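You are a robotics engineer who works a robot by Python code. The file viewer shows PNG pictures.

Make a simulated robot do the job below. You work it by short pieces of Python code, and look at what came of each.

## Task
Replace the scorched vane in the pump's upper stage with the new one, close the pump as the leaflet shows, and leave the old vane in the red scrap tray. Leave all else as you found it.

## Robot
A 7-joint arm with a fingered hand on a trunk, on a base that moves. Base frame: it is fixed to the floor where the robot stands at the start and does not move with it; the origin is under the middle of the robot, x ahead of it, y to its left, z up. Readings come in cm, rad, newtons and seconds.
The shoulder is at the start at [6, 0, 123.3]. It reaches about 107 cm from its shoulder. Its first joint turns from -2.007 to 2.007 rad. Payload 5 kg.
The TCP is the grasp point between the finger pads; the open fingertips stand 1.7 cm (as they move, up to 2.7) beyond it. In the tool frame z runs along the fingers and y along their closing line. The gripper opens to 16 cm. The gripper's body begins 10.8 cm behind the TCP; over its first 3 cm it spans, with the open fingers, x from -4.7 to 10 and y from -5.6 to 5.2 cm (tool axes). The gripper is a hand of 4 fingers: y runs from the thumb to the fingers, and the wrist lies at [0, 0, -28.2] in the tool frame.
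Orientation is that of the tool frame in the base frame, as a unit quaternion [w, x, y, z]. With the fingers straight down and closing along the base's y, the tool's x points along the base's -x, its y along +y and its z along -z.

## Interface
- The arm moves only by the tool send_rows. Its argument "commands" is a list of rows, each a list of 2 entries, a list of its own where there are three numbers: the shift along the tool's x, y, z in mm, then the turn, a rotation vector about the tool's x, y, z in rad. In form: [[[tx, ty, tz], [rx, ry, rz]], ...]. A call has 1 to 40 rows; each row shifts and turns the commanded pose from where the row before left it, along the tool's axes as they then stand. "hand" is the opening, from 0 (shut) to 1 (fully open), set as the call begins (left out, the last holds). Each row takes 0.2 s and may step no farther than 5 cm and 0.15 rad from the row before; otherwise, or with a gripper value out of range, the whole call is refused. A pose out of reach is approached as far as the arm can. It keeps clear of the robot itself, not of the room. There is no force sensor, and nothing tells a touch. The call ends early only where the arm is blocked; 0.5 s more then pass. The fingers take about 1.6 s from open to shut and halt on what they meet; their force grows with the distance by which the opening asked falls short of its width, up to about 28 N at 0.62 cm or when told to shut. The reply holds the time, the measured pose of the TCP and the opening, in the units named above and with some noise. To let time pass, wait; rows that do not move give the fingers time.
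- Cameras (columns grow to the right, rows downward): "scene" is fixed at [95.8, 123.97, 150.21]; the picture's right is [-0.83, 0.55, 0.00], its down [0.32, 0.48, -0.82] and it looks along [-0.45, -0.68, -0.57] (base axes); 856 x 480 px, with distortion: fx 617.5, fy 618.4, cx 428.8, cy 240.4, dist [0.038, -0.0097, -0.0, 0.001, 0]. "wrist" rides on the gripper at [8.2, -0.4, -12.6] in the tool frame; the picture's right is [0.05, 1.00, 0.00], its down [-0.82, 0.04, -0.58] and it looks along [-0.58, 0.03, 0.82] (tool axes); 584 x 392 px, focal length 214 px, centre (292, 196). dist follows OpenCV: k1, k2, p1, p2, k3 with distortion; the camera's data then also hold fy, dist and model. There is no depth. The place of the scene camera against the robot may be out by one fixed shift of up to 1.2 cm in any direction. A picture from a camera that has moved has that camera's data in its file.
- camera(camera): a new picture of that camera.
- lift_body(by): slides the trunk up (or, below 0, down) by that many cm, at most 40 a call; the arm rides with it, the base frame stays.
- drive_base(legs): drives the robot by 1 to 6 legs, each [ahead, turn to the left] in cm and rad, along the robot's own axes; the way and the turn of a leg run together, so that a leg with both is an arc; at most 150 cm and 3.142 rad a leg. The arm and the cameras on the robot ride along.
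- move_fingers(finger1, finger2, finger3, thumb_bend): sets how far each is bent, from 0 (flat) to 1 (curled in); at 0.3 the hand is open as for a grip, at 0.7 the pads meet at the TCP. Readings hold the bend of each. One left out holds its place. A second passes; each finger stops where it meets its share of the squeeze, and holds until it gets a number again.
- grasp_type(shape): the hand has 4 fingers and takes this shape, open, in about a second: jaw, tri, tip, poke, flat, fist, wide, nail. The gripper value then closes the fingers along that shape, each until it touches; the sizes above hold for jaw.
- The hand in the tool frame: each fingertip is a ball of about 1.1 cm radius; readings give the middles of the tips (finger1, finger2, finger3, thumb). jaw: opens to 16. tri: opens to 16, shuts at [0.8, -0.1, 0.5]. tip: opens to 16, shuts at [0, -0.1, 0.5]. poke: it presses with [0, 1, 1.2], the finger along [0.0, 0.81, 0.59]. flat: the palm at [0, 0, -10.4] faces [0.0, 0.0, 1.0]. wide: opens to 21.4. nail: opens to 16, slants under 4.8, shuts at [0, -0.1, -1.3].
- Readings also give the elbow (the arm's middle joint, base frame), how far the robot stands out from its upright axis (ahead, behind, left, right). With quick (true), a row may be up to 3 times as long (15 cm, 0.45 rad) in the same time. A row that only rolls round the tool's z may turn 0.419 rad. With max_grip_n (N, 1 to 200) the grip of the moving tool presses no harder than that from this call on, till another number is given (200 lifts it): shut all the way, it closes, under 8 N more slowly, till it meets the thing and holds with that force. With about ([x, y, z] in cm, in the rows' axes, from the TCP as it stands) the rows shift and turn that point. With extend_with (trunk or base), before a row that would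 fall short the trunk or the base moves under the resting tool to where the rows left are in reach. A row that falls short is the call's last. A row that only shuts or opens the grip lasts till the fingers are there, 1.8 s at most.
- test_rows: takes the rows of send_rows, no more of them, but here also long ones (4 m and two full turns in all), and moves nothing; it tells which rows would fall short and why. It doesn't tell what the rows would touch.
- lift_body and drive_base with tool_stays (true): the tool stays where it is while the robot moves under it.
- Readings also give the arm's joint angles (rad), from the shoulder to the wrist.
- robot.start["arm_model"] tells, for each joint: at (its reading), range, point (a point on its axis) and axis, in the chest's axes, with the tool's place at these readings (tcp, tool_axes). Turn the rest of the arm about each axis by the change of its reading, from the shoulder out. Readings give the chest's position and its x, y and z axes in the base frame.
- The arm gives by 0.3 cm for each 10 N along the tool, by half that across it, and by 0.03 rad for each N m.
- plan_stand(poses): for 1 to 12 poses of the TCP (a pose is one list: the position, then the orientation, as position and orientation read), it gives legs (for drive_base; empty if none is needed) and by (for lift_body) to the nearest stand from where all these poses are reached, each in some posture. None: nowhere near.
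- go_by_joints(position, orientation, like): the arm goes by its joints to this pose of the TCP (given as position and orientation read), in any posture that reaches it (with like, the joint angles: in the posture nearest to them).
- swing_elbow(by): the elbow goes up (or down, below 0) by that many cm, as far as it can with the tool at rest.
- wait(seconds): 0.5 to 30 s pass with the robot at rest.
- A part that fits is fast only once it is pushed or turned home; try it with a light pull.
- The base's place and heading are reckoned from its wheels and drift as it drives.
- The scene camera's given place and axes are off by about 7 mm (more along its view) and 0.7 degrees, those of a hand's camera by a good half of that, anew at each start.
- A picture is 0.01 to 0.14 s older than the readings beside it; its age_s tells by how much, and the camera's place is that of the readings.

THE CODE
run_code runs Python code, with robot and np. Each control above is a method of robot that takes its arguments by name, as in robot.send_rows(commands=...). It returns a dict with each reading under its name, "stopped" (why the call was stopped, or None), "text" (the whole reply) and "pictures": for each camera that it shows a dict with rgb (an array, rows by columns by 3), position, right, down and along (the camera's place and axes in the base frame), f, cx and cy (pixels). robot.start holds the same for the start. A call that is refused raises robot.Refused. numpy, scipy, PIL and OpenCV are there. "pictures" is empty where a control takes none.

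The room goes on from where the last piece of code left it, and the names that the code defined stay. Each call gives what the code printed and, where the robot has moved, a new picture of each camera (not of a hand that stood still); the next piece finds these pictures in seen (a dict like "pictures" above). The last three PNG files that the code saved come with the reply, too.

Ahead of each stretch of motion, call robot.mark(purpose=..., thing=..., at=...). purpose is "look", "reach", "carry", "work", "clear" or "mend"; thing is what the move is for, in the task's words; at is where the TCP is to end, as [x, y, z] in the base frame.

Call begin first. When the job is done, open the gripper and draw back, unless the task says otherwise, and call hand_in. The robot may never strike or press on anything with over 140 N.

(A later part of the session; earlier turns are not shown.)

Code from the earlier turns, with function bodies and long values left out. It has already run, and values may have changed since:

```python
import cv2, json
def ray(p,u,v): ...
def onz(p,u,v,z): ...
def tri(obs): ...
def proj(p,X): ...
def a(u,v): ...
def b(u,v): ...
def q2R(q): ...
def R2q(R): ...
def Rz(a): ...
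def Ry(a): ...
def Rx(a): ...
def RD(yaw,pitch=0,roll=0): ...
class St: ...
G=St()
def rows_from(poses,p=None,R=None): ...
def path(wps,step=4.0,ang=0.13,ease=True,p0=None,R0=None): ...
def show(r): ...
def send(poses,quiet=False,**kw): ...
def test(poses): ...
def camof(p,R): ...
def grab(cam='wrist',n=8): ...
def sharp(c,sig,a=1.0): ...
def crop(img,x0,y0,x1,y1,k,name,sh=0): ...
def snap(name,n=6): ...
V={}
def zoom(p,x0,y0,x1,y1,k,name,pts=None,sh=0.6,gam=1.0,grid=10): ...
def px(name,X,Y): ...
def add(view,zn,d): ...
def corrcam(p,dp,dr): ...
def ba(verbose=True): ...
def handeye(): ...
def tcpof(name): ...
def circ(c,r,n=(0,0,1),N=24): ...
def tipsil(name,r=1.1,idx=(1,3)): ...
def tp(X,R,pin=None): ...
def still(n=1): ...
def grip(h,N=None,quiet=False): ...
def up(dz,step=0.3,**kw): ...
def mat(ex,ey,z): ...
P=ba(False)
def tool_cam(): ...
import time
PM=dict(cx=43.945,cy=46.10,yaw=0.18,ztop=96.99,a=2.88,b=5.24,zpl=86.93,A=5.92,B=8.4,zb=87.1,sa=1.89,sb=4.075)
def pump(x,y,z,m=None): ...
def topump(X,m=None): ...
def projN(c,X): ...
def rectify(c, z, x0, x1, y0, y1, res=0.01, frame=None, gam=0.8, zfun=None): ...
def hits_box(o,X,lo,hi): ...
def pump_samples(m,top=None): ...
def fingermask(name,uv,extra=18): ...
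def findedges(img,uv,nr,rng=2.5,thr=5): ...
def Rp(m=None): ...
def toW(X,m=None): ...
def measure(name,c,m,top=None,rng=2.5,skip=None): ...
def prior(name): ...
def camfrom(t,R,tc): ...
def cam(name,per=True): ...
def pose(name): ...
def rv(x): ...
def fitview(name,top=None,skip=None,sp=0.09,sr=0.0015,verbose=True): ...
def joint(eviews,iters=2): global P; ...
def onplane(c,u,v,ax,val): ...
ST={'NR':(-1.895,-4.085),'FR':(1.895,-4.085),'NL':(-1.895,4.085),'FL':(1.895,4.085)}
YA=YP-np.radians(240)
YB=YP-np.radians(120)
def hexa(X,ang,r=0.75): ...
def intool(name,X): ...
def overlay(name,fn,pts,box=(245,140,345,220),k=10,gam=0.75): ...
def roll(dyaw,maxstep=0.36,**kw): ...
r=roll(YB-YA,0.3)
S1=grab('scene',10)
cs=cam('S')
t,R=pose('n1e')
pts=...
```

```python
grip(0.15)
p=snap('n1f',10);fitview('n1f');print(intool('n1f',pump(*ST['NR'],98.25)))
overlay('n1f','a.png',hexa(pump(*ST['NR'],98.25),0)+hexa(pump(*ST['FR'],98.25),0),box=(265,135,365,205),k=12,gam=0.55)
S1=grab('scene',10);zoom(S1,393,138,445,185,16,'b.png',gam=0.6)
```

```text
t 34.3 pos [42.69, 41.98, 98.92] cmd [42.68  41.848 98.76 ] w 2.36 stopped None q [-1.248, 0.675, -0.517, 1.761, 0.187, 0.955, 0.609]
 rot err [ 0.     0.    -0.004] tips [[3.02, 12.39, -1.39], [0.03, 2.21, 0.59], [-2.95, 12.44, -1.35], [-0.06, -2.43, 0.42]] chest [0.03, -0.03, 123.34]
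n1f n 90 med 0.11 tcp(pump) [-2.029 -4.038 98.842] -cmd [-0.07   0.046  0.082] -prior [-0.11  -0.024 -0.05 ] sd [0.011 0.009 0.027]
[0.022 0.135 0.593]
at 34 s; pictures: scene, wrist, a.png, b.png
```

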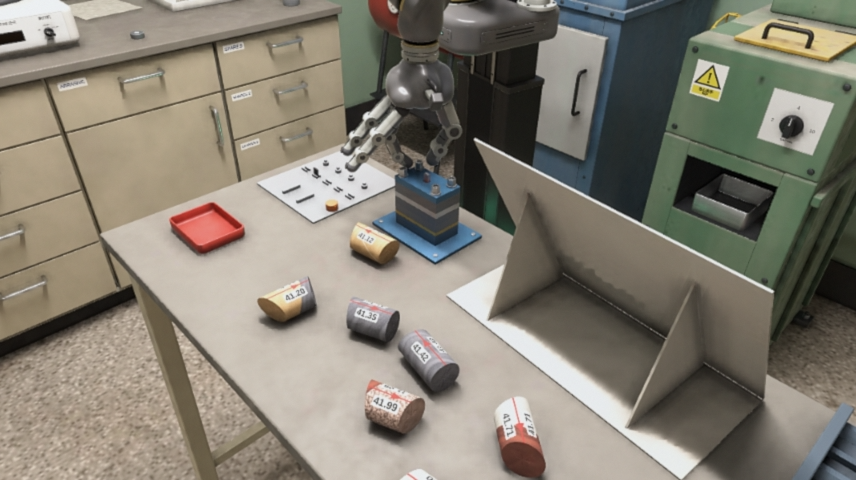

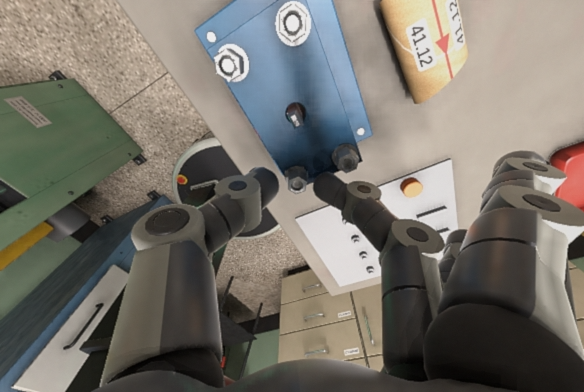

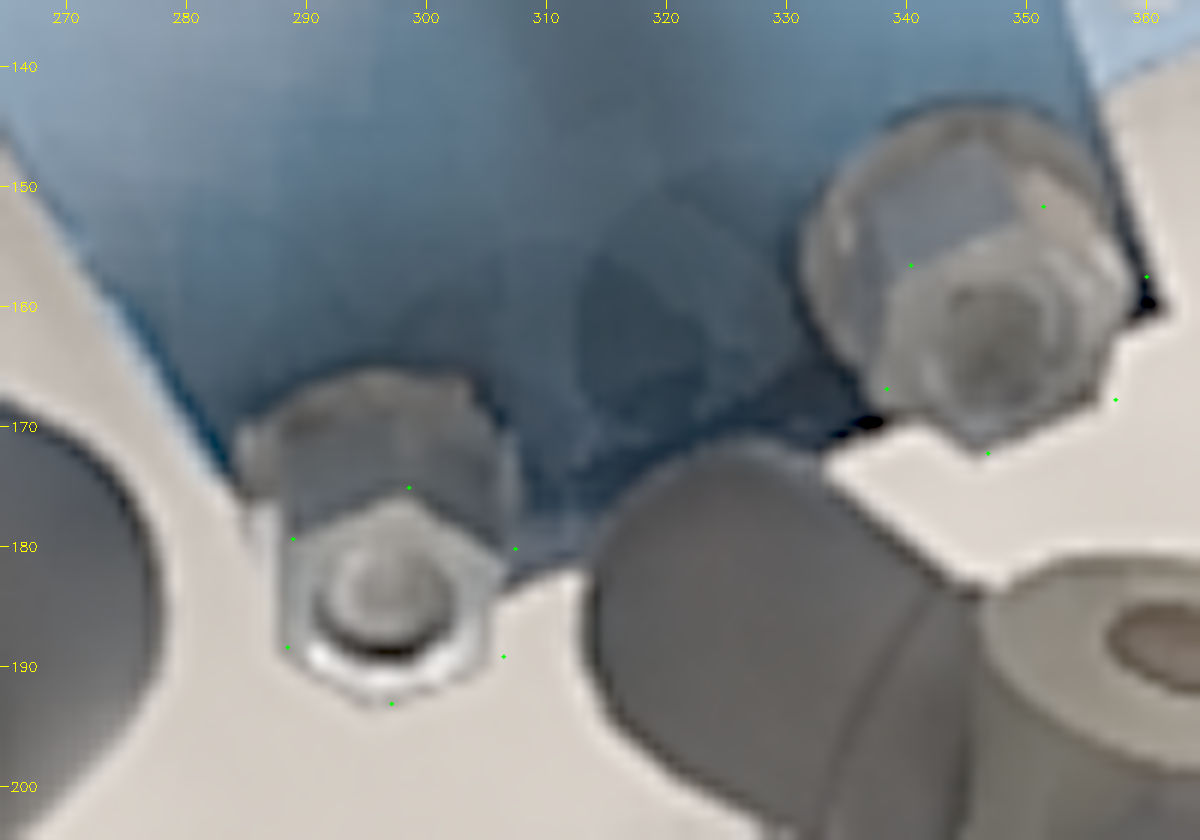

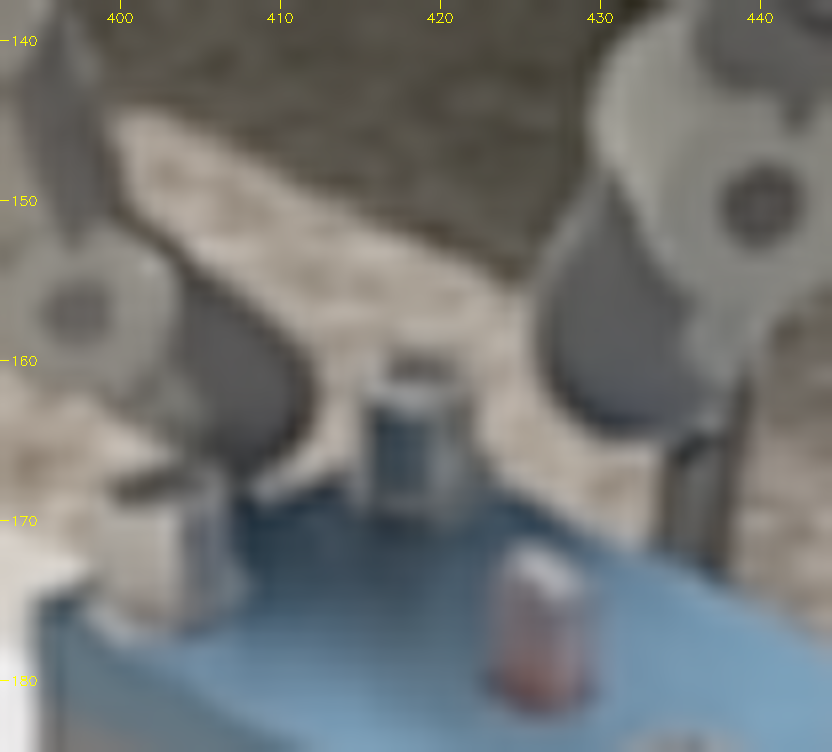

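```python
send([(G.p+[0.03,-0.02,-0.44],G.R)],quiet=True)
roll(YA-YB,0.4)
p=snap('n1g',10);fitview('n1g');print(intool('n1g',pump(*ST['NR'],98.25)))
overlay('n1g','a.png',hexa(pump(*ST['NR'],98.25),0)+hexa(pump(*ST['FR'],98.25),0),box=(228,140,328,210),k=10,gam=0.55)
r=grip(0.0,8)
p=snap('n1h',10);overlay('n1h','b.png',[],box=(265,155,325,205),k=12,gam=0.55)
r=roll(np.radians(35),0.3);show(r)
p=snap('n1i',10);fitview('n1i');overlay('n1i','c.png',hexa(pump(*ST['NR'],98.25),0),box=(265,155,325,205),k=12,gam=0.55)
```

```text
n1g n 99 med 0.12 tcp(pump) [-1.881 -4.163 98.556] -cmd [ 0.067 -0.03   0.236] -prior [-0.067 -0.055 -0.105] sd [0.018 0.025 0.048]
[-0.073 -0.024  0.307]
t 38.2 pos [42.76, 41.99, 98.71] cmd [42.71  41.828 98.32 ] w 0.49 stopped None q [-1.583, 0.92, -1.031, 1.763, 0.597, 1.201, 2.3]
 rot err [ 0.008 -0.002  0.003] tips [[2.96, 12.54, -1.53], [-0.06, 1.65, 0.79], [-2.99, 12.4, -1.49], [0.02, -1.36, 0.33]] chest [-0.13, 0.08, 123.33]
t 39.5 pos [42.58, 42.05, 98.69] cmd [42.71  41.828 98.32 ] w 0.47 stopped None q [-1.496, 0.82, -0.878, 1.768, 0.487, 1.096, 1.808]
 rot err [ 0.008 -0.003 -0.003] tips [[2.91, 10.83, -0.21], [0.02, 1.23, 0.51], [-2.97, 10.3, 0.05], [0.0, -1.34, 0.36]] chest [-0.15, 0.11, 123.32]
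n1i n 140 med 0.19 tcp(pump) [-2.107 -3.863 98.548] -cmd [-0.209  0.225  0.228] -prior [-0.049  0.126 -0.139] sd [0.015 0.019 0.059]
at 39 s; pictures: scene, wrist, a.png, b.png, c.png
```

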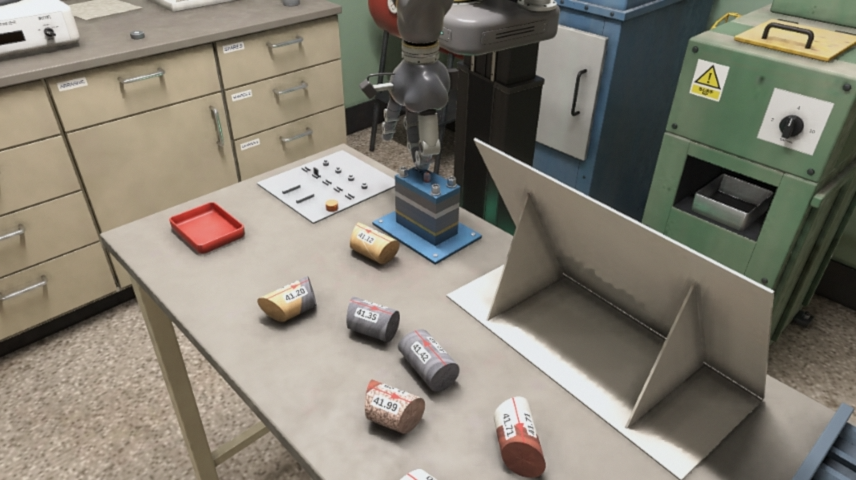

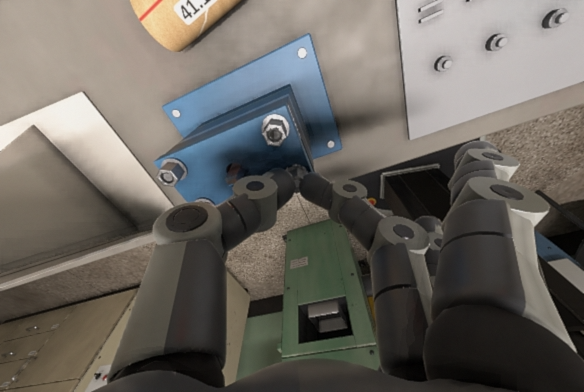

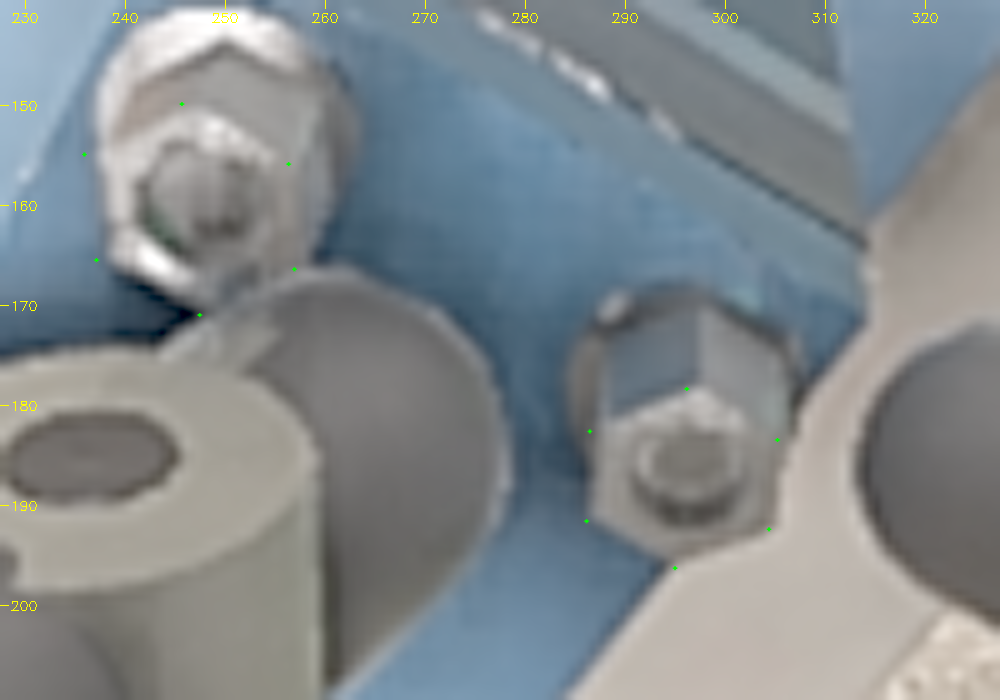

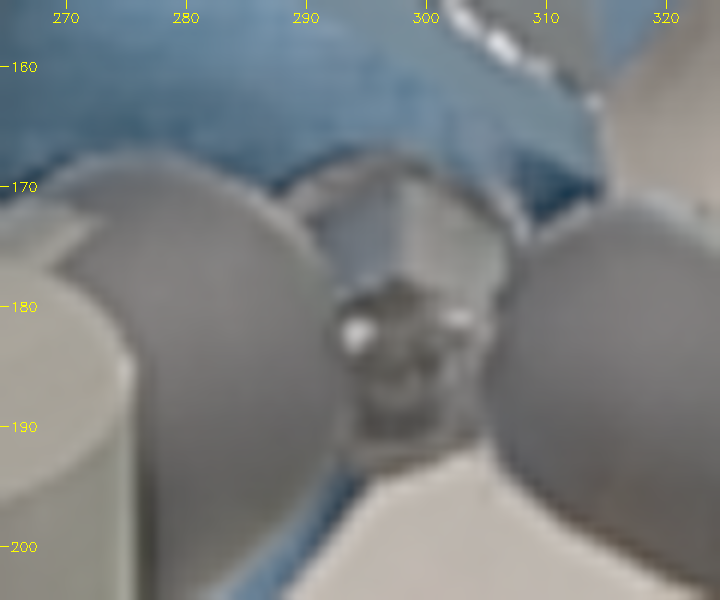

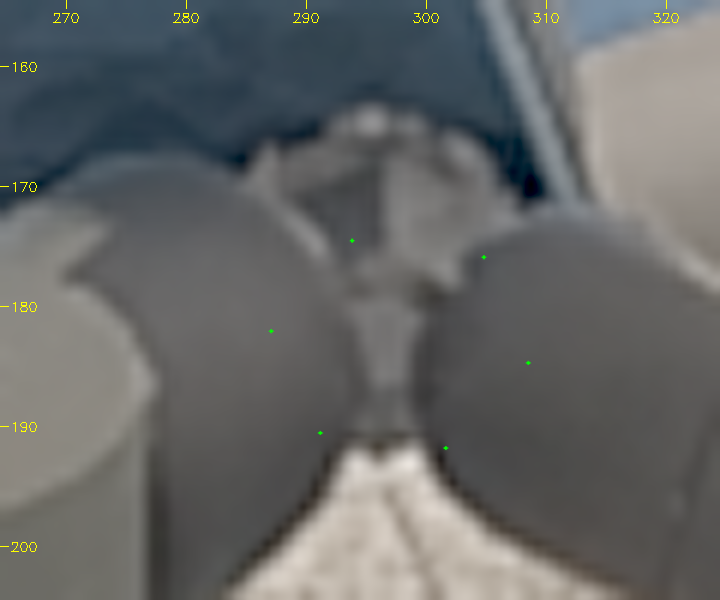

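```python
send([(G.p+[0.02,0,0.24],G.R)],quiet=True)
r=roll(np.radians(85),0.36);show(r)
p=snap('n1j',10);fitview('n1j');overlay('n1j','b.png',hexa(pump(*ST['NR'],98.25),0),box=(265,155,325,205),k=12,gam=0.55)
grip(0.14)
p=snap('n1k',10);fitview('n1k');print(intool('n1k',pump(*ST['NR'],98.25)))
overlay('n1k','a.png',hexa(pump(*ST['NR'],98.25),0)+hexa(pump(*ST['FR'],98.25),0),box=(265,135,365,205),k=12,gam=0.55)
S2=grab('scene',10);zoom(S2,393,138,445,185,16,'c.png',gam=0.6)
```

```text
t 41.8 pos [42.61, 41.85, 98.66] cmd [42.73  41.828 98.56 ] w 0.39 stopped None q [-1.236, 0.677, -0.503, 1.763, 0.182, 0.949, 0.613]
 rot err [ 0.     0.003 -0.007] tips [[2.95, 9.52, 0.39], [0.02, 1.23, 0.51], [-3.02, 9.41, 0.46], [0.0, -1.34, 0.36]] chest [-0.13, 0.1, 123.35]
n1j n 88 med 0.17 tcp(pump) [-2.025 -4.119 98.507] -cmd [-0.102 -0.013 -0.053] -prior [-0.098  0.013 -0.22 ] sd [0.012 0.011 0.036]
t 43.3 pos [42.63, 41.85, 98.64] cmd [42.73  41.828 98.56 ] w 2.23 stopped None q [-1.236, 0.677, -0.504, 1.761, 0.183, 0.949, 0.616]
 rot err [0.    0.003 0.001] tips [[2.94, 12.43, -1.38], [-0.01, 2.14, 0.57], [-3.01, 12.42, -1.45], [-0.02, -2.36, 0.49]] chest [-0.11, 0.1, 123.35]
n1k n 73 med 0.11 tcp(pump) [-2.033 -4.113 98.565] -cmd [-0.111 -0.008  0.005] -prior [-0.082  0.037 -0.131] sd [0.011 0.01  0.038]
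[0.091 0.104 0.317]
at 43 s; pictures: scene, wrist, b.png, a.png, c.png
```

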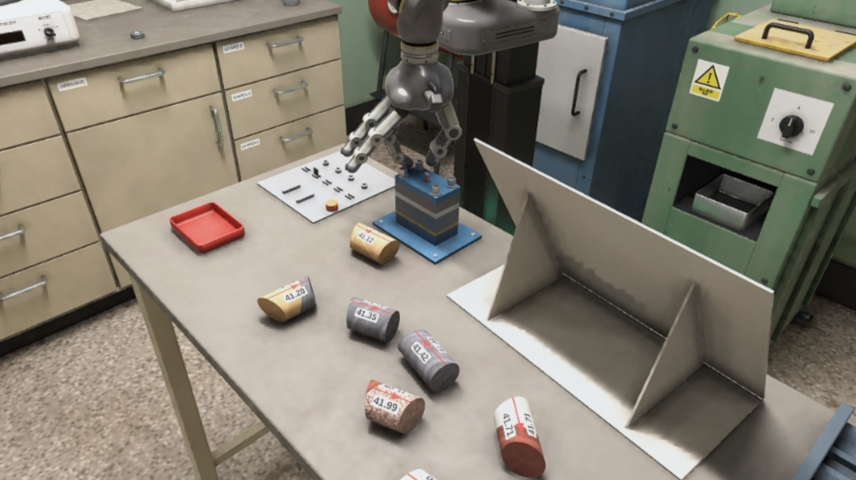

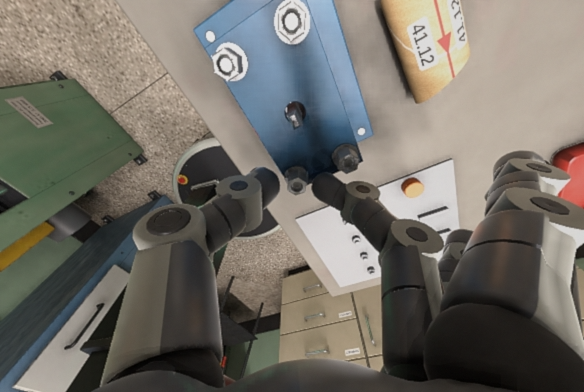

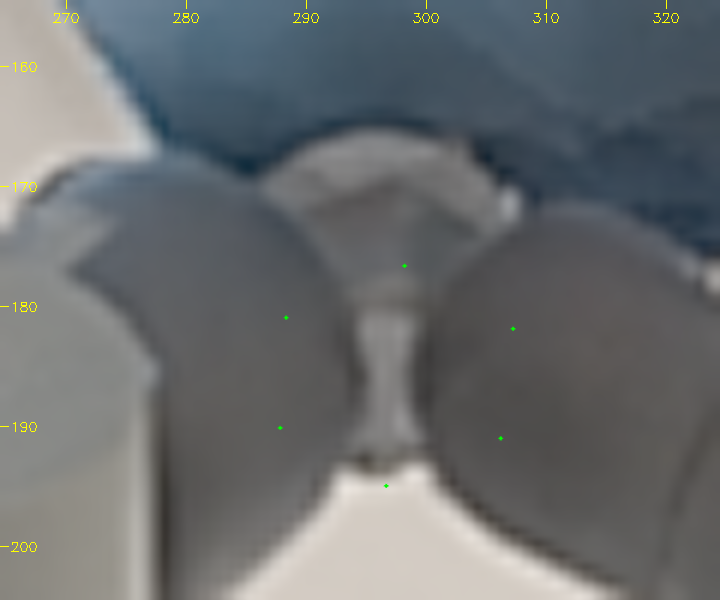

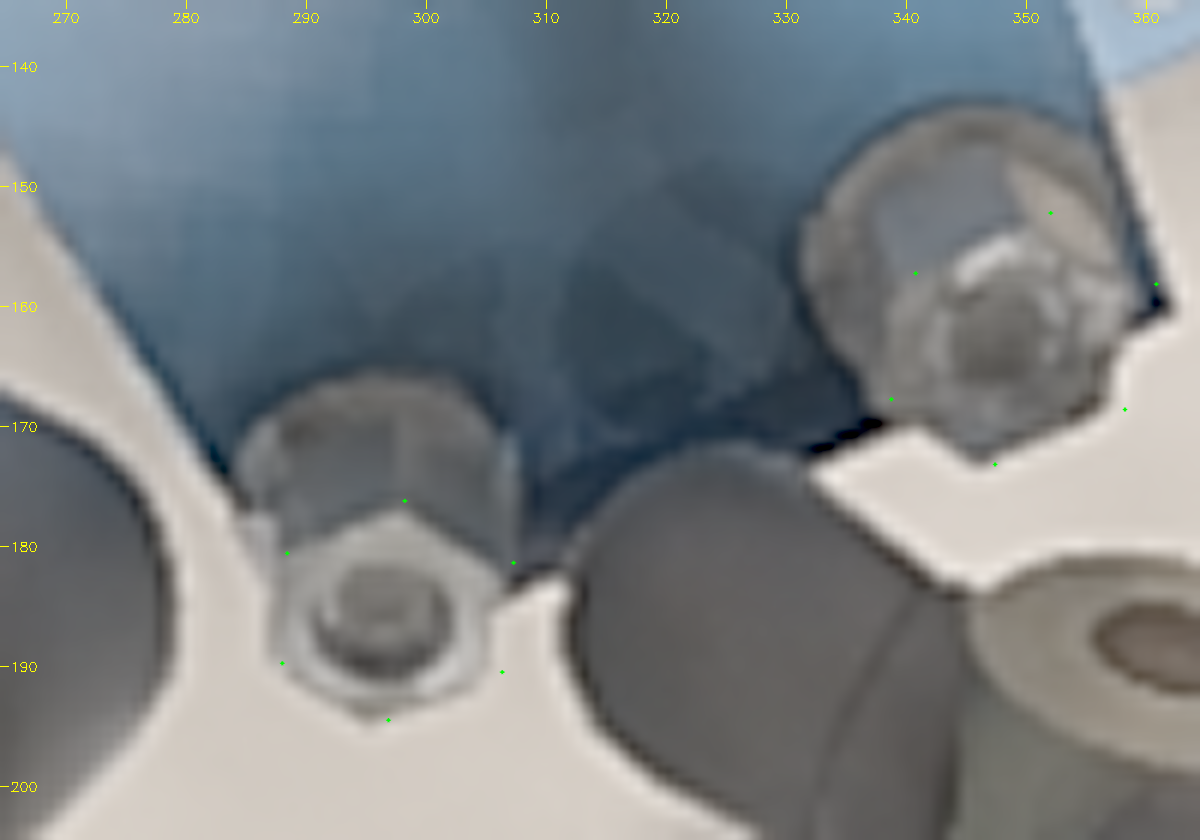

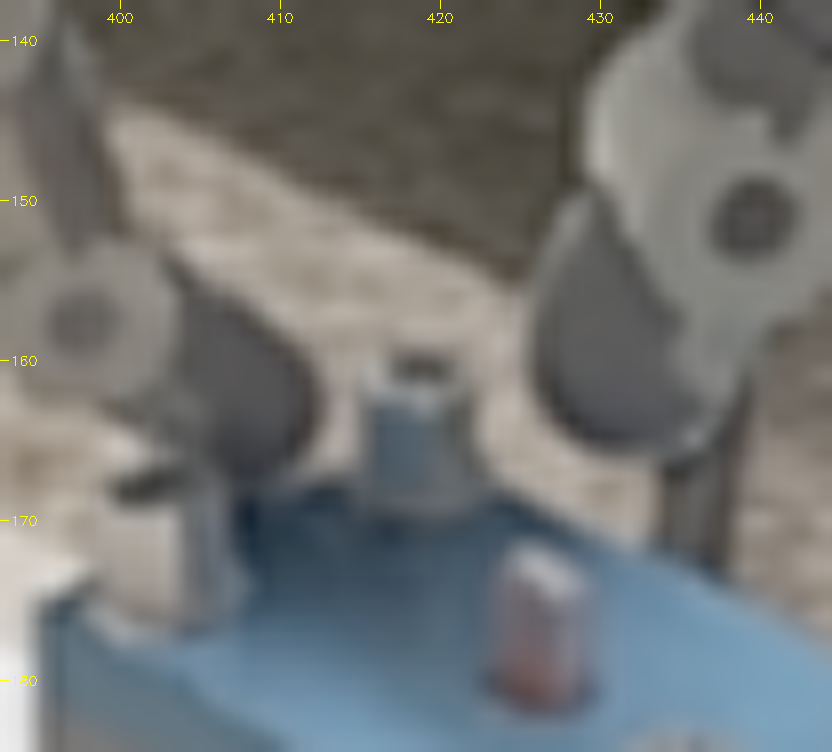

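```python
def mf(**kw):
    r=robot.move_fingers(**kw);G.last=r;return r
send([(G.p+[0.09,0.03,0.08],G.R)],quiet=True)
r=mf(finger1=0,finger2=0.72,finger3=0,thumb_bend=0.70);print(r['text'])
p=snap('n1l',8);fitview('n1l');print(intool('n1l',pump(*ST['NR'],98.25)));overlay('n1l','a.png',[],box=(265,155,325,205),k=12,gam=0.55)
```

```text
t: 45.0
position: [42.77, 41.96, 98.84]
orientation: [-0.002, 0.818, 0.575, 0.0]
gripper_width: 12.99
shape: fingers
bend: [0.01, 0.68, 0.0, 0.69]
fingertips: [[2.94, 12.43, -1.38], [0.03, 1.54, 0.6], [-3.03, 12.58, -1.69], [0.04, -1.65, 0.52]]
joint angles: [-1.234, 0.679, -0.504, 1.758, 0.182, 0.955, 0.614]
elbow: [16.82, 24.62, 151.46]
trunk travel left (down, up): [-84.2, 14.8]
robot x, y, heading: [-0.18, -0.1, 0.004]
stands out: [57.1, 30.2, 52.5, 34.5]
chest position: [-0.14, 0.11, 123.35]
chest axes: [[1.0, 0.0002, 0.0002], [-0.0002, 1.0, -0.0003], [-0.0002, 0.0003, 1.0]]
n1l n 79 med 0.11 tcp(pump) [-1.963 -4.032 98.687] -cmd [-0.147  0.055  0.047] -prior [-0.146 -0.059 -0.148] sd [0.01  0.01  0.032]
[-0.016  0.084  0.437]
at 45 s; pictures: scene, wrist, a.png
```

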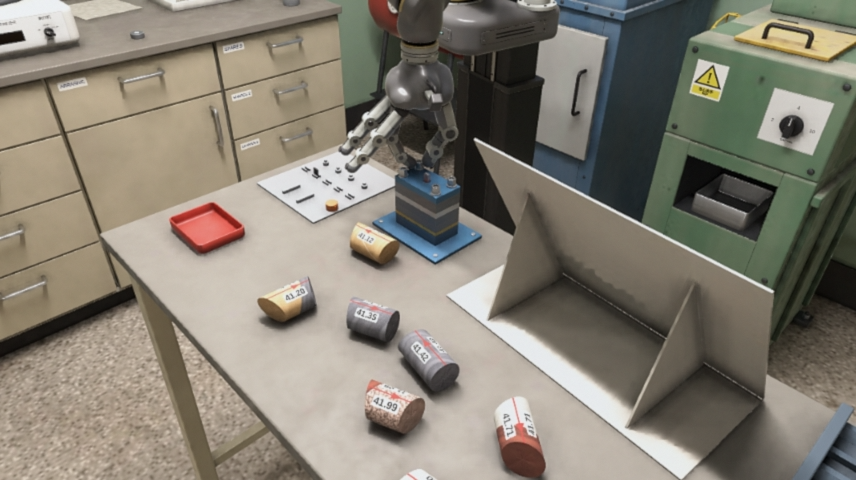

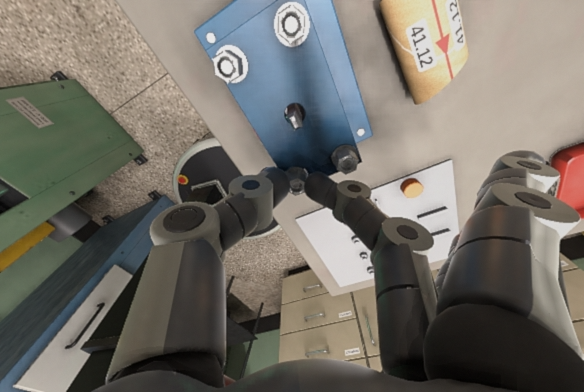

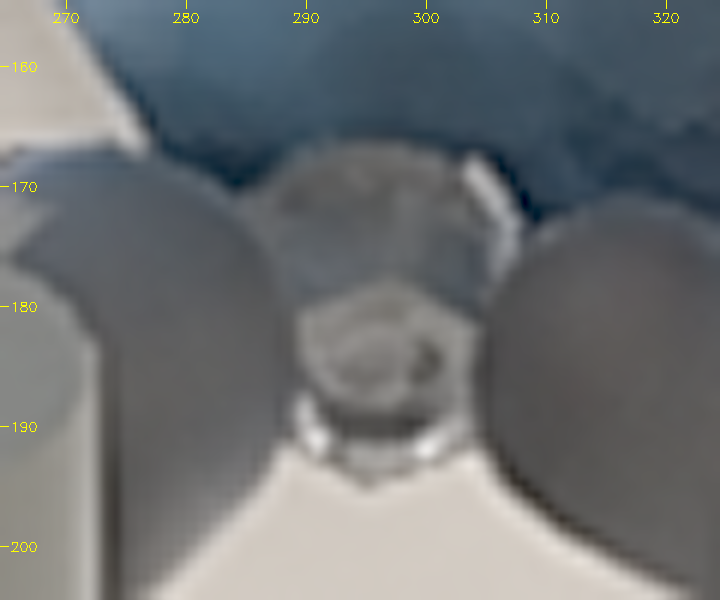

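```python
r=roll(np.radians(35),0.25);show(r)
p=snap('n1m',8);fitview('n1m');print(intool('n1m',pump(*ST['NR'],98.25)));overlay('n1m','a.png',[],box=(265,150,365,210),k=10,gam=0.55)
S2=grab('scene',10);zoom(S2,385,138,445,185,14,'c.png',gam=0.6)
```

```text
t 46.2 pos [42.49, 41.92, 98.85] cmd [42.82  41.858 98.64 ] w 12.9 stopped None q [-1.134, 0.649, -0.368, 1.758, 0.07, 0.925, 0.105]
 rot err [ 0.002 -0.001  0.002] tips [[2.94, 12.43, -1.38], [0.03, 1.54, 0.6], [-3.03, 12.68, -1.71], [-0.03, -1.62, 0.55]] chest [-0.05, 0.09, 123.27]
n1m n 107 med 0.18 tcp(pump) [-2.078 -4.055 98.72 ] -cmd [-0.256  0.012  0.08 ] -prior [-0.02  -0.106 -0.127] sd [0.015 0.008 0.032]
[-0.045  0.178  0.471]
at 46 s; pictures: scene, wrist, a.png, c.png
```

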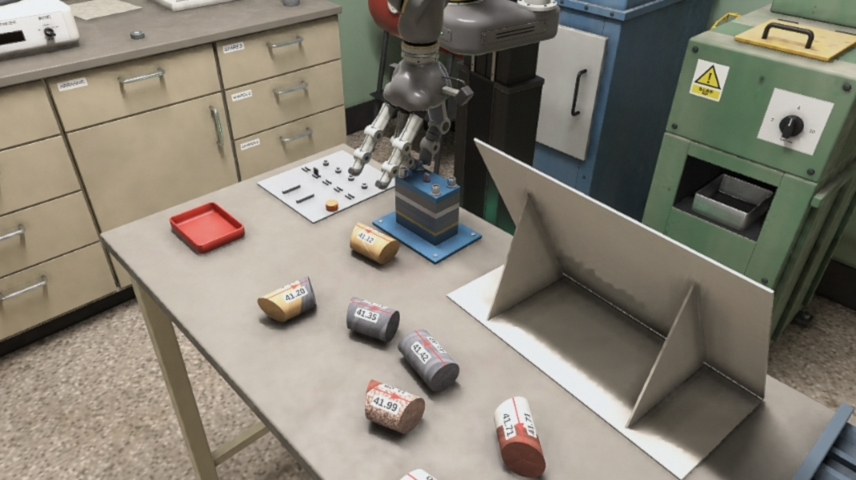

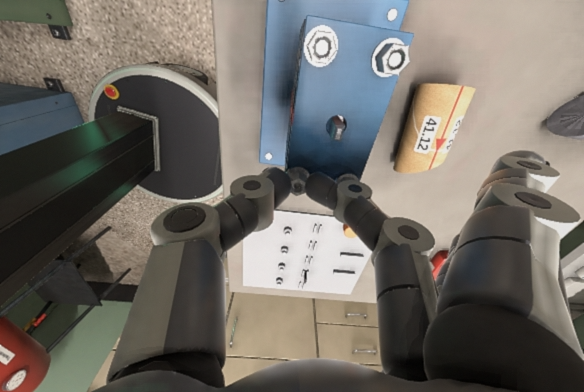

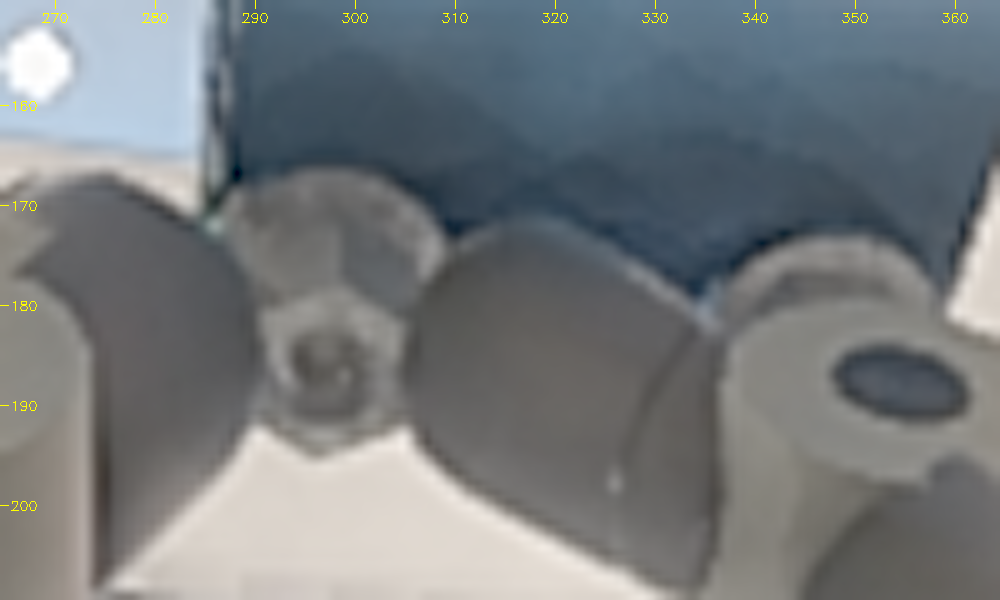

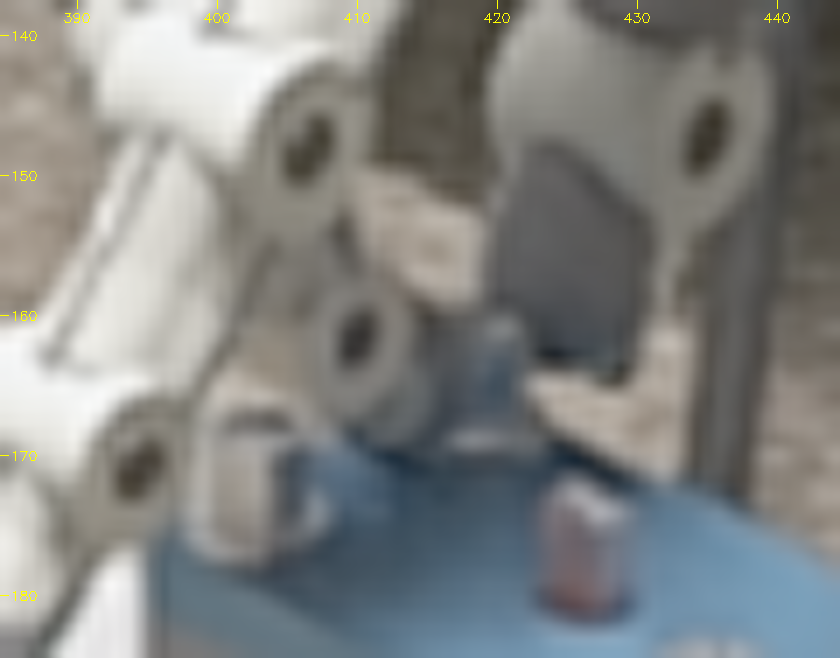

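```python
r=roll(np.radians(145),0.36);show(r);print([l for l in r['text'].split('\n') if 'allow' in l or 'elbow' in l])
p=snap('n1n',8);fitview('n1n');print(intool('n1n',pump(*ST['NR'],98.25)));overlay('n1n','a.png',hexa(pump(*ST['NR'],98.25),0),box=(265,155,325,205),k=12,gam=0.55)
up(0.3,0.3)
p=snap('n1o',8);fitview('n1o');print(intool('n1o',pump(*ST['NR'],98.25)));overlay('n1o','b.png',hexa(pump(*ST['NR'],98.25),0),box=(265,155,325,205),k=12,gam=0.55)
```

```text
t 48.3 pos [42.92, 41.9, 98.84] cmd [42.82  41.858 98.64 ] w 12.52 stopped None q [-0.644, 0.637, 0.264, 1.756, -0.456, 0.906, -2.03]
 rot err [-0.003 -0.002 -0.007] tips [[2.94, 12.43, -1.38], [-0.08, 1.41, 0.62], [-3.03, 12.68, -1.71], [-0.04, -1.16, 0.39]] chest [0.15, 0.13, 123.3]
['elbow: [26.35, 16.48, 152.06]', "joints allow a turn about the tool's z of: [6.283, -1.222]"]
n1n n 85 med 0.12 tcp(pump) [-1.728 -4.168 98.556] -cmd [ 0.108 -0.038 -0.084] -prior [ 0.067 -0.043 -0.192] sd [0.017 0.022 0.068]
[0.011 0.185 0.307]
t 48.9 pos [42.94, 41.9, 98.88] cmd [42.82  41.858 98.94 ] w 12.52 stopped None q [-0.642, 0.634, 0.264, 1.754, -0.456, 0.913, -2.03]
 rot err [-0.004 -0.001 -0.004] tips [[2.94, 12.43, -1.38], [-0.04, 1.38, 0.52], [-3.03, 12.68, -1.71], [-0.04, -1.16, 0.39]] chest [0.12, 0.16, 123.29]
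n1o n 85 med 0.12 tcp(pump) [-1.741 -4.139 98.85 ] -cmd [ 0.091 -0.012 -0.09 ] -prior [-0.    -0.01  -0.075] sd [0.026 0.025 0.059]
[0.031 0.157 0.601]
at 49 s; pictures: scene, wrist, a.png, b.png
```

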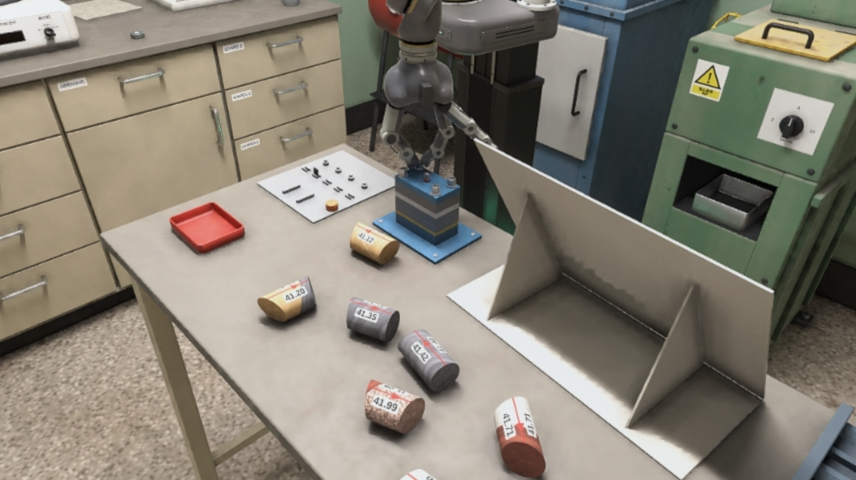

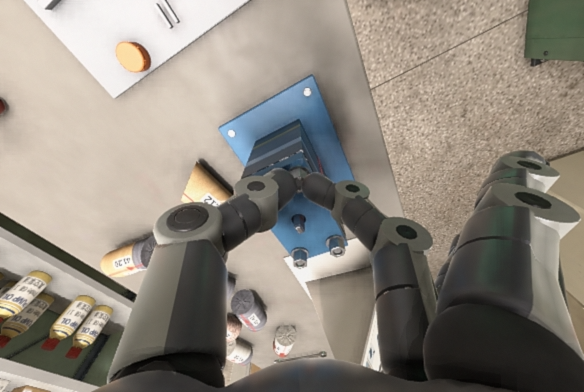

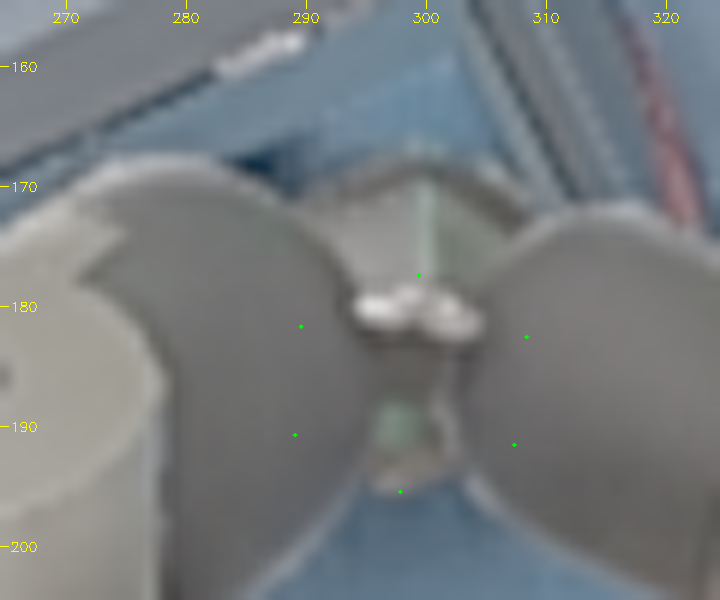

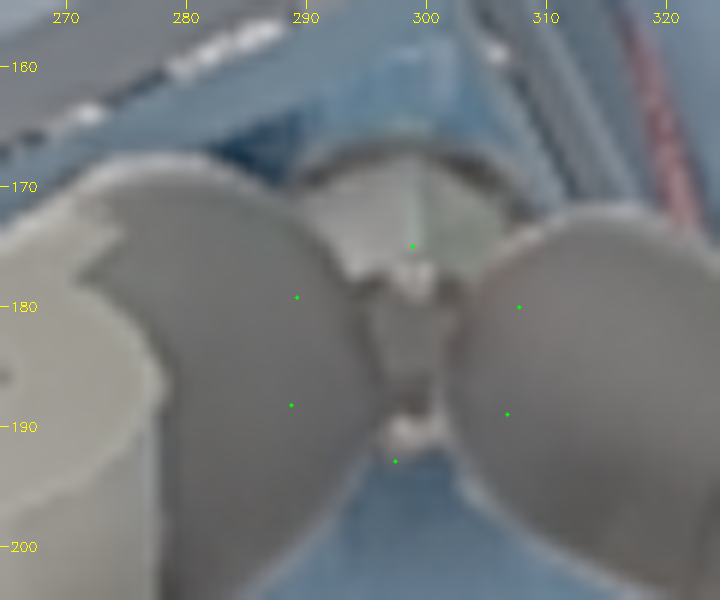

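```python
print(G.last['bend'])
EV=['in1','cap1','cap2','cap4','n1a','n1b','n1f','n1g','n1i','n1k','n1m','n1n']
t_=time.time();joint(EV);print(time.time()-t_)
zoom(V['n1k'],185,0,385,215,5,'a.png',V['n1k']['e'],gam=0.7)
zoom(V['n1n'],205,60,375,275,5,'b.png',V['n1n']['e'],gam=0.7)
zoom(V['n1i'],140,20,360,215,5,'c.png',V['n1i']['e'],gam=0.7)
```

```text
[0.01, 0.69, 0.0, 0.7]
w [-0.212 -0.071  0.319  0.006 -0.003  0.002] +- [0.025 0.152 0.213 0.001 0.001 0.001] cost 155.73648371542674
{'cx': 43.883, 'cy': 46.241, 'yaw': 0.176, 'ztop': 96.741, 'a': 2.889, 'b': 5.247, 'zpl': 86.583, 'A': 5.854, 'B': 8.348, 'zb': 86.762}
in1 [ -7.901   0.15  108.68 ] -prior [0.078 0.056 0.077] -cmd [0.078 0.008 0.18 ]
cap1 [ -0.224   0.03  103.062] -prior [ 0.019 -0.031  0.001] -cmd [-0.043  0.131  0.062]
cap2 [ 0.235 -0.149 98.71 ] -prior [0.018 0.036 0.084] -cmd [0.102 0.057 0.03 ]
cap4 [ 0.124 -0.034 99.512] -prior [-0.027  0.028  0.019] -cmd [-0.027  0.151  0.132]
n1a [ -1.958  -4.277 101.302] -prior [-0.018 -0.032  0.012] -cmd [0.088 0.066 0.042]
n1b [-2.093 -4.205 98.623] -prior [ 0.026 -0.072 -0.03 ] -cmd [0.022 0.009 0.123]
n1f [-1.958 -4.047 98.927] -prior [-0.057 -0.004  0.035] -cmd [-0.017  0.066  0.167]
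n1g [-1.849 -4.15  98.613] -prior [-0.057 -0.021 -0.048] -cmd [0.078 0.004 0.293]
n1i [-2.042 -3.995 98.766] -prior [0.019 0.024 0.079] -cmd [-0.14   0.123  0.446]
n1k [-1.965 -4.124 98.691] -prior [-0.032  0.053 -0.005] -cmd [-0.061  0.009  0.131]
n1m [-2.018 -4.042 98.769] -prior [ 0.018 -0.068 -0.078] -cmd [-0.218  0.05   0.129]
n1n [-1.745 -4.159 98.704] -prior [ 0.03  -0.022 -0.044] -cmd [ 0.072 -0.017  0.064]
W0 [  1.021 -47.419 112.704] -prior [ 0.022  0.012 -0.016] -cmd [ 0.022  0.012 -0.016]
capm [  8.832 -17.734  90.057] -prior [-0.04   0.04  -0.086] -cmd [ 0.103  0.123 -0.003]
25.561180591583252
at 49 s; pictures: a.png, b.png, c.png
```

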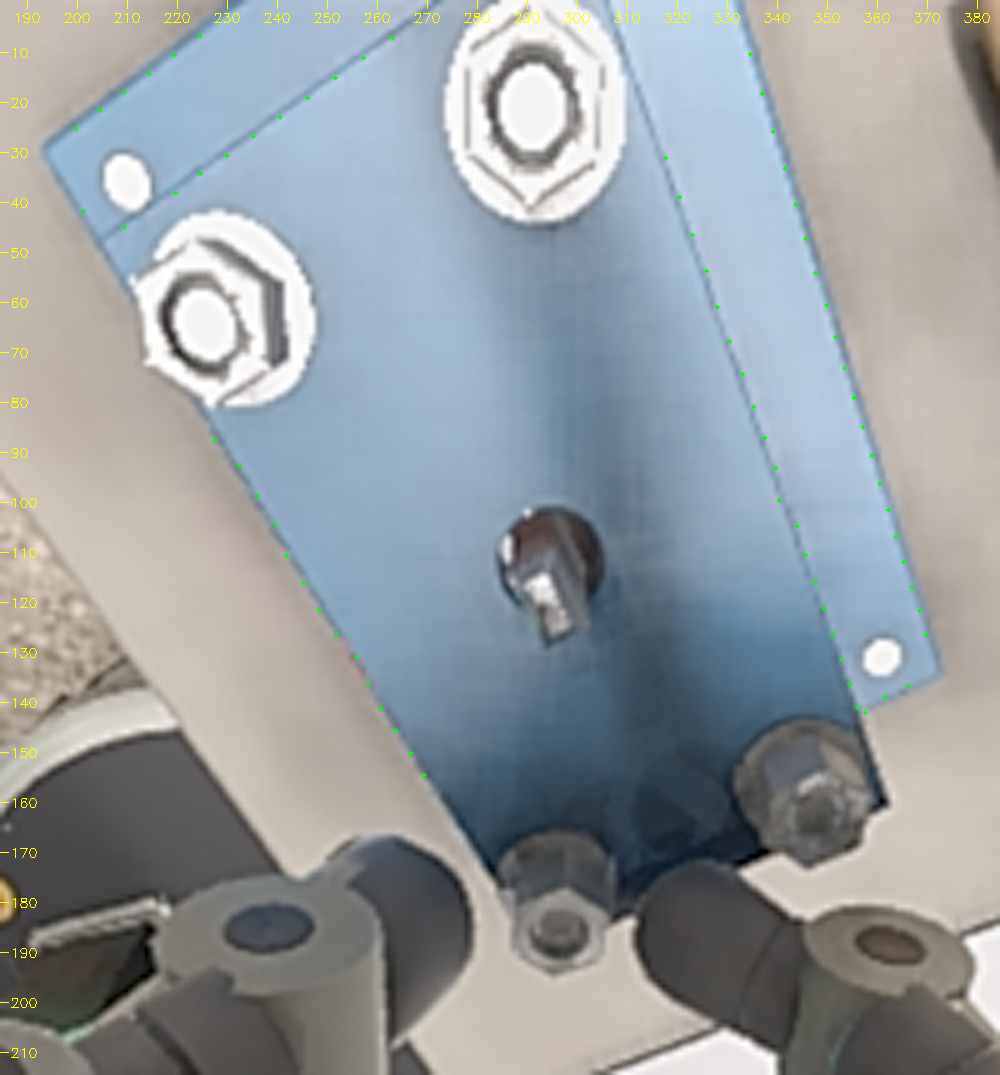

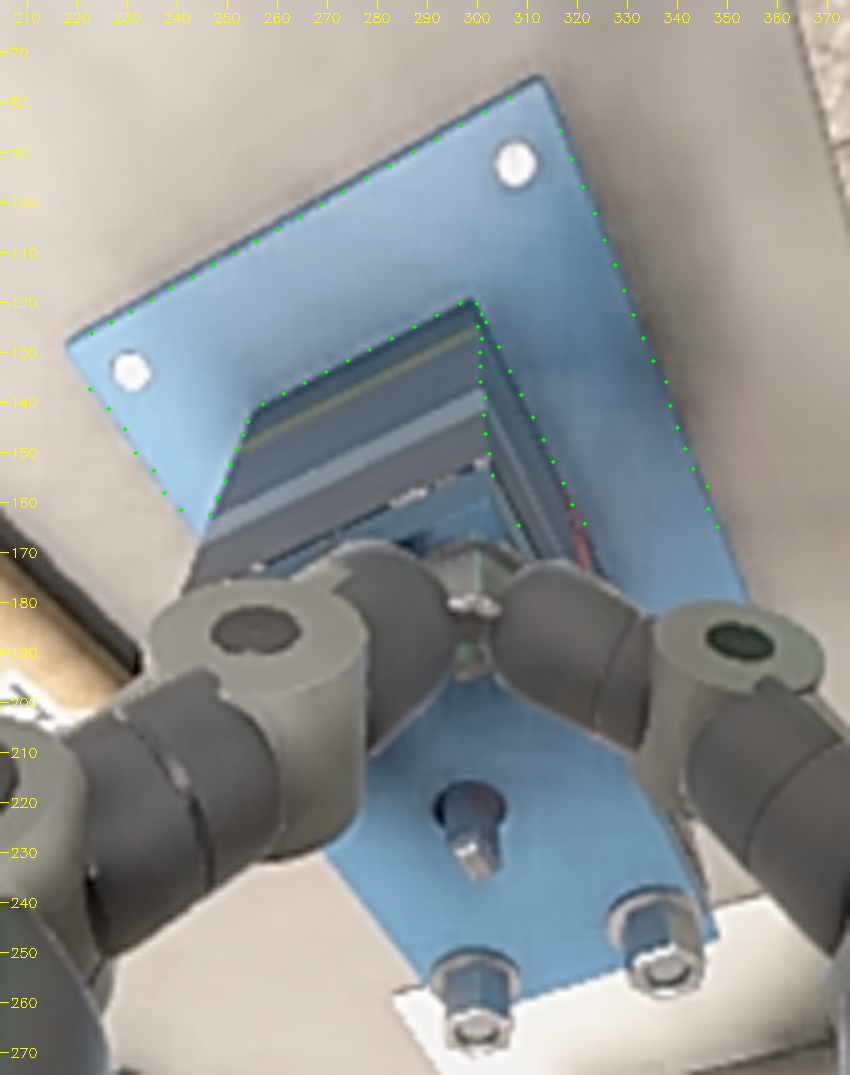

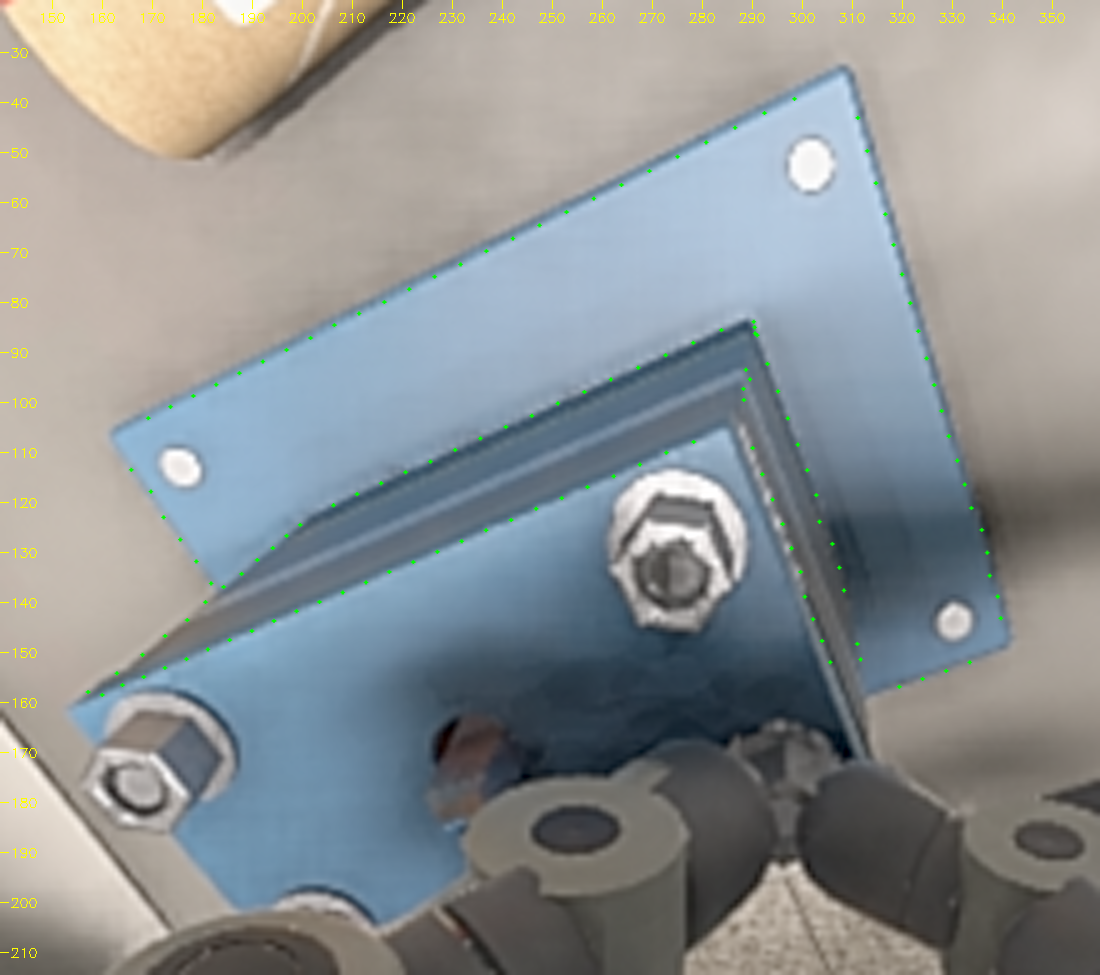

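```python
PM.update(bx=4.8,by=7.3,bz=86.8,z1=93.3,z2=94.15)
cs=cam('S')
for v in (203.0,212.8,218.3,233.0,235.6):
    o,d=ray(cs,435.6,v);X=pump(PM['a'],PM['b'],0);k=((X-o)[:2]@d[:2])/(d[:2]@d[:2]);print(v,(o+k*d)[2])
for n in('bNR','bNL','bFR','bFL'): print(topump(P[n]))
def pump_samples(m,top=None):
    top=m['ztop'] if top is None else top
    a,b,A,B=m['a'],m['b'],m['A'],m['B'];E=[]
    for sx in(-1,1):
        E+=[((sx*a,-b,top),(sx*a,b,top),20,1),((-a,sx*b,top),(a,sx*b,top),12,1)]
        E+=[((sx*A,-B,m['zpl']),(sx*A,B,m['zpl']),26,0),((-A,sx*B,m['zpl']),(A,sx*B,m['zpl']),20,0)]
        E+=[((sx*a,-b,m['zb']),(sx*a,b,m['zb']),16,0),((-a,sx*b,m['zb']),(a,sx*b,m['zb']),10,0)]
        for z in (m['z1'],m['z2']): E+=[((sx*a,-b,z),(sx*a,b,z),16,2),((-a,sx*b,z),(a,sx*b,z),10,2)]
        for sy in(-1,1): E.append(((sx*a,sy*b,m['zb']),(sx*a,sy*b,m['z2']+1),10,3))
    X=[];T=[];I=[]
    for p0,p1,n,kind in E:
        p0=np.array(p0);p1=np.array(p1);t=np.linspace(0.06,0.94,n)[:,None]
        X.append(p0+t*(p1-p0));T.append(np.tile((p1-p0)/np.linalg.norm(p1-p0),(n,1)));I+=[kind]*n
    for sx in(-1,1):
        for sy in(-1,1):
            X.append(np.tile([sx*m['bx'],sy*m['by'],m['bz']],(12,1)));T.append(np.zeros((12,3)));I+=[4]*12
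    return np.vstack(X),np.vstack(T),np.array(I)
def blob(img,uv,rad):
    u0,v0=np.round(uv).astype(int);h=int(rad+5)
    if u0-h<0 or v0-h<0 or u0+h>=584 or v0+h>=392: return None
    w=img[v0-h:v0+h+1,u0-h:u0+h+1,0];w=cv2.resize(w,None,fx=4,fy=4,interpolation=cv2.INTER_LINEAR)
    bg=np.median(np.r_[w[0],w[-1],w[:,0],w[:,-1]]);fg=np.percentile(w[4*h-4:4*h+8,4*h-4:4*h+8],70)
    if fg-bg<35: return None
    n,lab,st,ce=cv2.connectedComponentsWithStats((w>(bg+fg)/2).astype(np.uint8));k=lab[4*h+2,4*h+2]
    if k==0 or st[k,0]==0 or st[k,1]==0 or st[k,0]+st[k,2]>=w.shape[1] or st[k,1]+st[k,3]>=w.shape[0]: return None
    if not 0.5<st[k,4]/16/(np.pi*rad*rad)<1.7: return None
    return (ce[k]+.5)/4-.5+[u0-h,v0-h]
def measure(name,c,m,top=None,rng=2.5,skip=None):
    X,T,I=pump_samples(m,top);o=topump(c['position'],m);tt=m['ztop'] if top is None else top
    lo=np.array([-m['a']+.02,-m['b']+.02,80]);hi=np.array([m['a']-.02,m['b']-.02,tt-.02])
    vis=~hits_box(o,X,lo,hi)
    vis&=~((I==4)&hits_box(o,X,lo-[.5,.5,0],hi+[.5,.5,0.3]))
    # side faces in view
    fx=(np.abs(np.abs(X[:,0])-m['a'])<1e-6)&(np.sign(X[:,0])*o[0]>m['a']-0.2);fy=(np.abs(np.abs(X[:,1])-m['b'])<1e-6)&(np.sign(X[:,1])*o[1]>m['b']-0.2)
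    vis&=~((I==1)&(fx|fy))&~((I==3)&fx&fy)
    thick=np.linalg.norm(projN(c,toW(X+[0,0,0.85],m))-projN(c,toW(X,m)),axis=1)
    for sx in(-1,1):
        for sy in(-1,1):
            cc=np.array([sx*m['sa'],sy*m['sb'],0]);vis&=~hits_box(o,X+(X-o)*0.002,cc+[-.9,-.9,tt+0.02],cc+[.9,.9,m['ztop']+1.9])
    Xw=toW(X,m);uv=projN(c,Xw);d=projN(c,toW(X+T*0.01,m))-uv;d/=np.linalg.norm(d,axis=1)[:,None]+1e-12;nr=np.c_[-d[:,1],d[:,0]]
    thick=np.abs(((projN(c,toW(X+[0,0,0.85],m))-uv)*nr).sum(1));vis&=~((I==2)&(thick<2.6))
    vis&=((Xw-c['position'])@c['along']>3)&~fingermask(name,uv)
    if skip is not None: vis&=~skip(X,I,uv)
    idx=np.where(vis&(I<4))[0]
    off,ok=findedges(V[name]['rgbf'],uv[idx],nr[idx],rng,thr=4);ok&=~((I[idx]==2)&(np.abs(off)>1.3))
    oi=list(idx[ok]);q=list((uv[idx]+off[:,None]*nr[idx])[ok]);on=list(nr[idx][ok])
    for i in np.where(I==4)[0][::12]:
        if vis[i]:
            b_=blob(V[name]['rgbf'],uv[i],0.48*214/((Xw[i]-c['position'])@c['along']))
            if b_ is not None:
                for j in range(12): oi.append(i+j);q.append(b_);on.append(np.eye(2)[j%2])
    return np.array(oi,int),np.array(q).reshape(-1,2),np.array(on).reshape(-1,2)
```

```text
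203.0 95.68076674152638
212.8 93.73292729658851
218.3 92.62094717590352
233.0 89.58048384581272
235.6 89.03209873470848
[-4.794 -7.289 86.879]
[-4.788  7.274 86.903]
[ 4.798 -7.282 86.847]
[ 4.784  7.279 86.912]
at 49 s; pictures: none, as the robot has not moved
```

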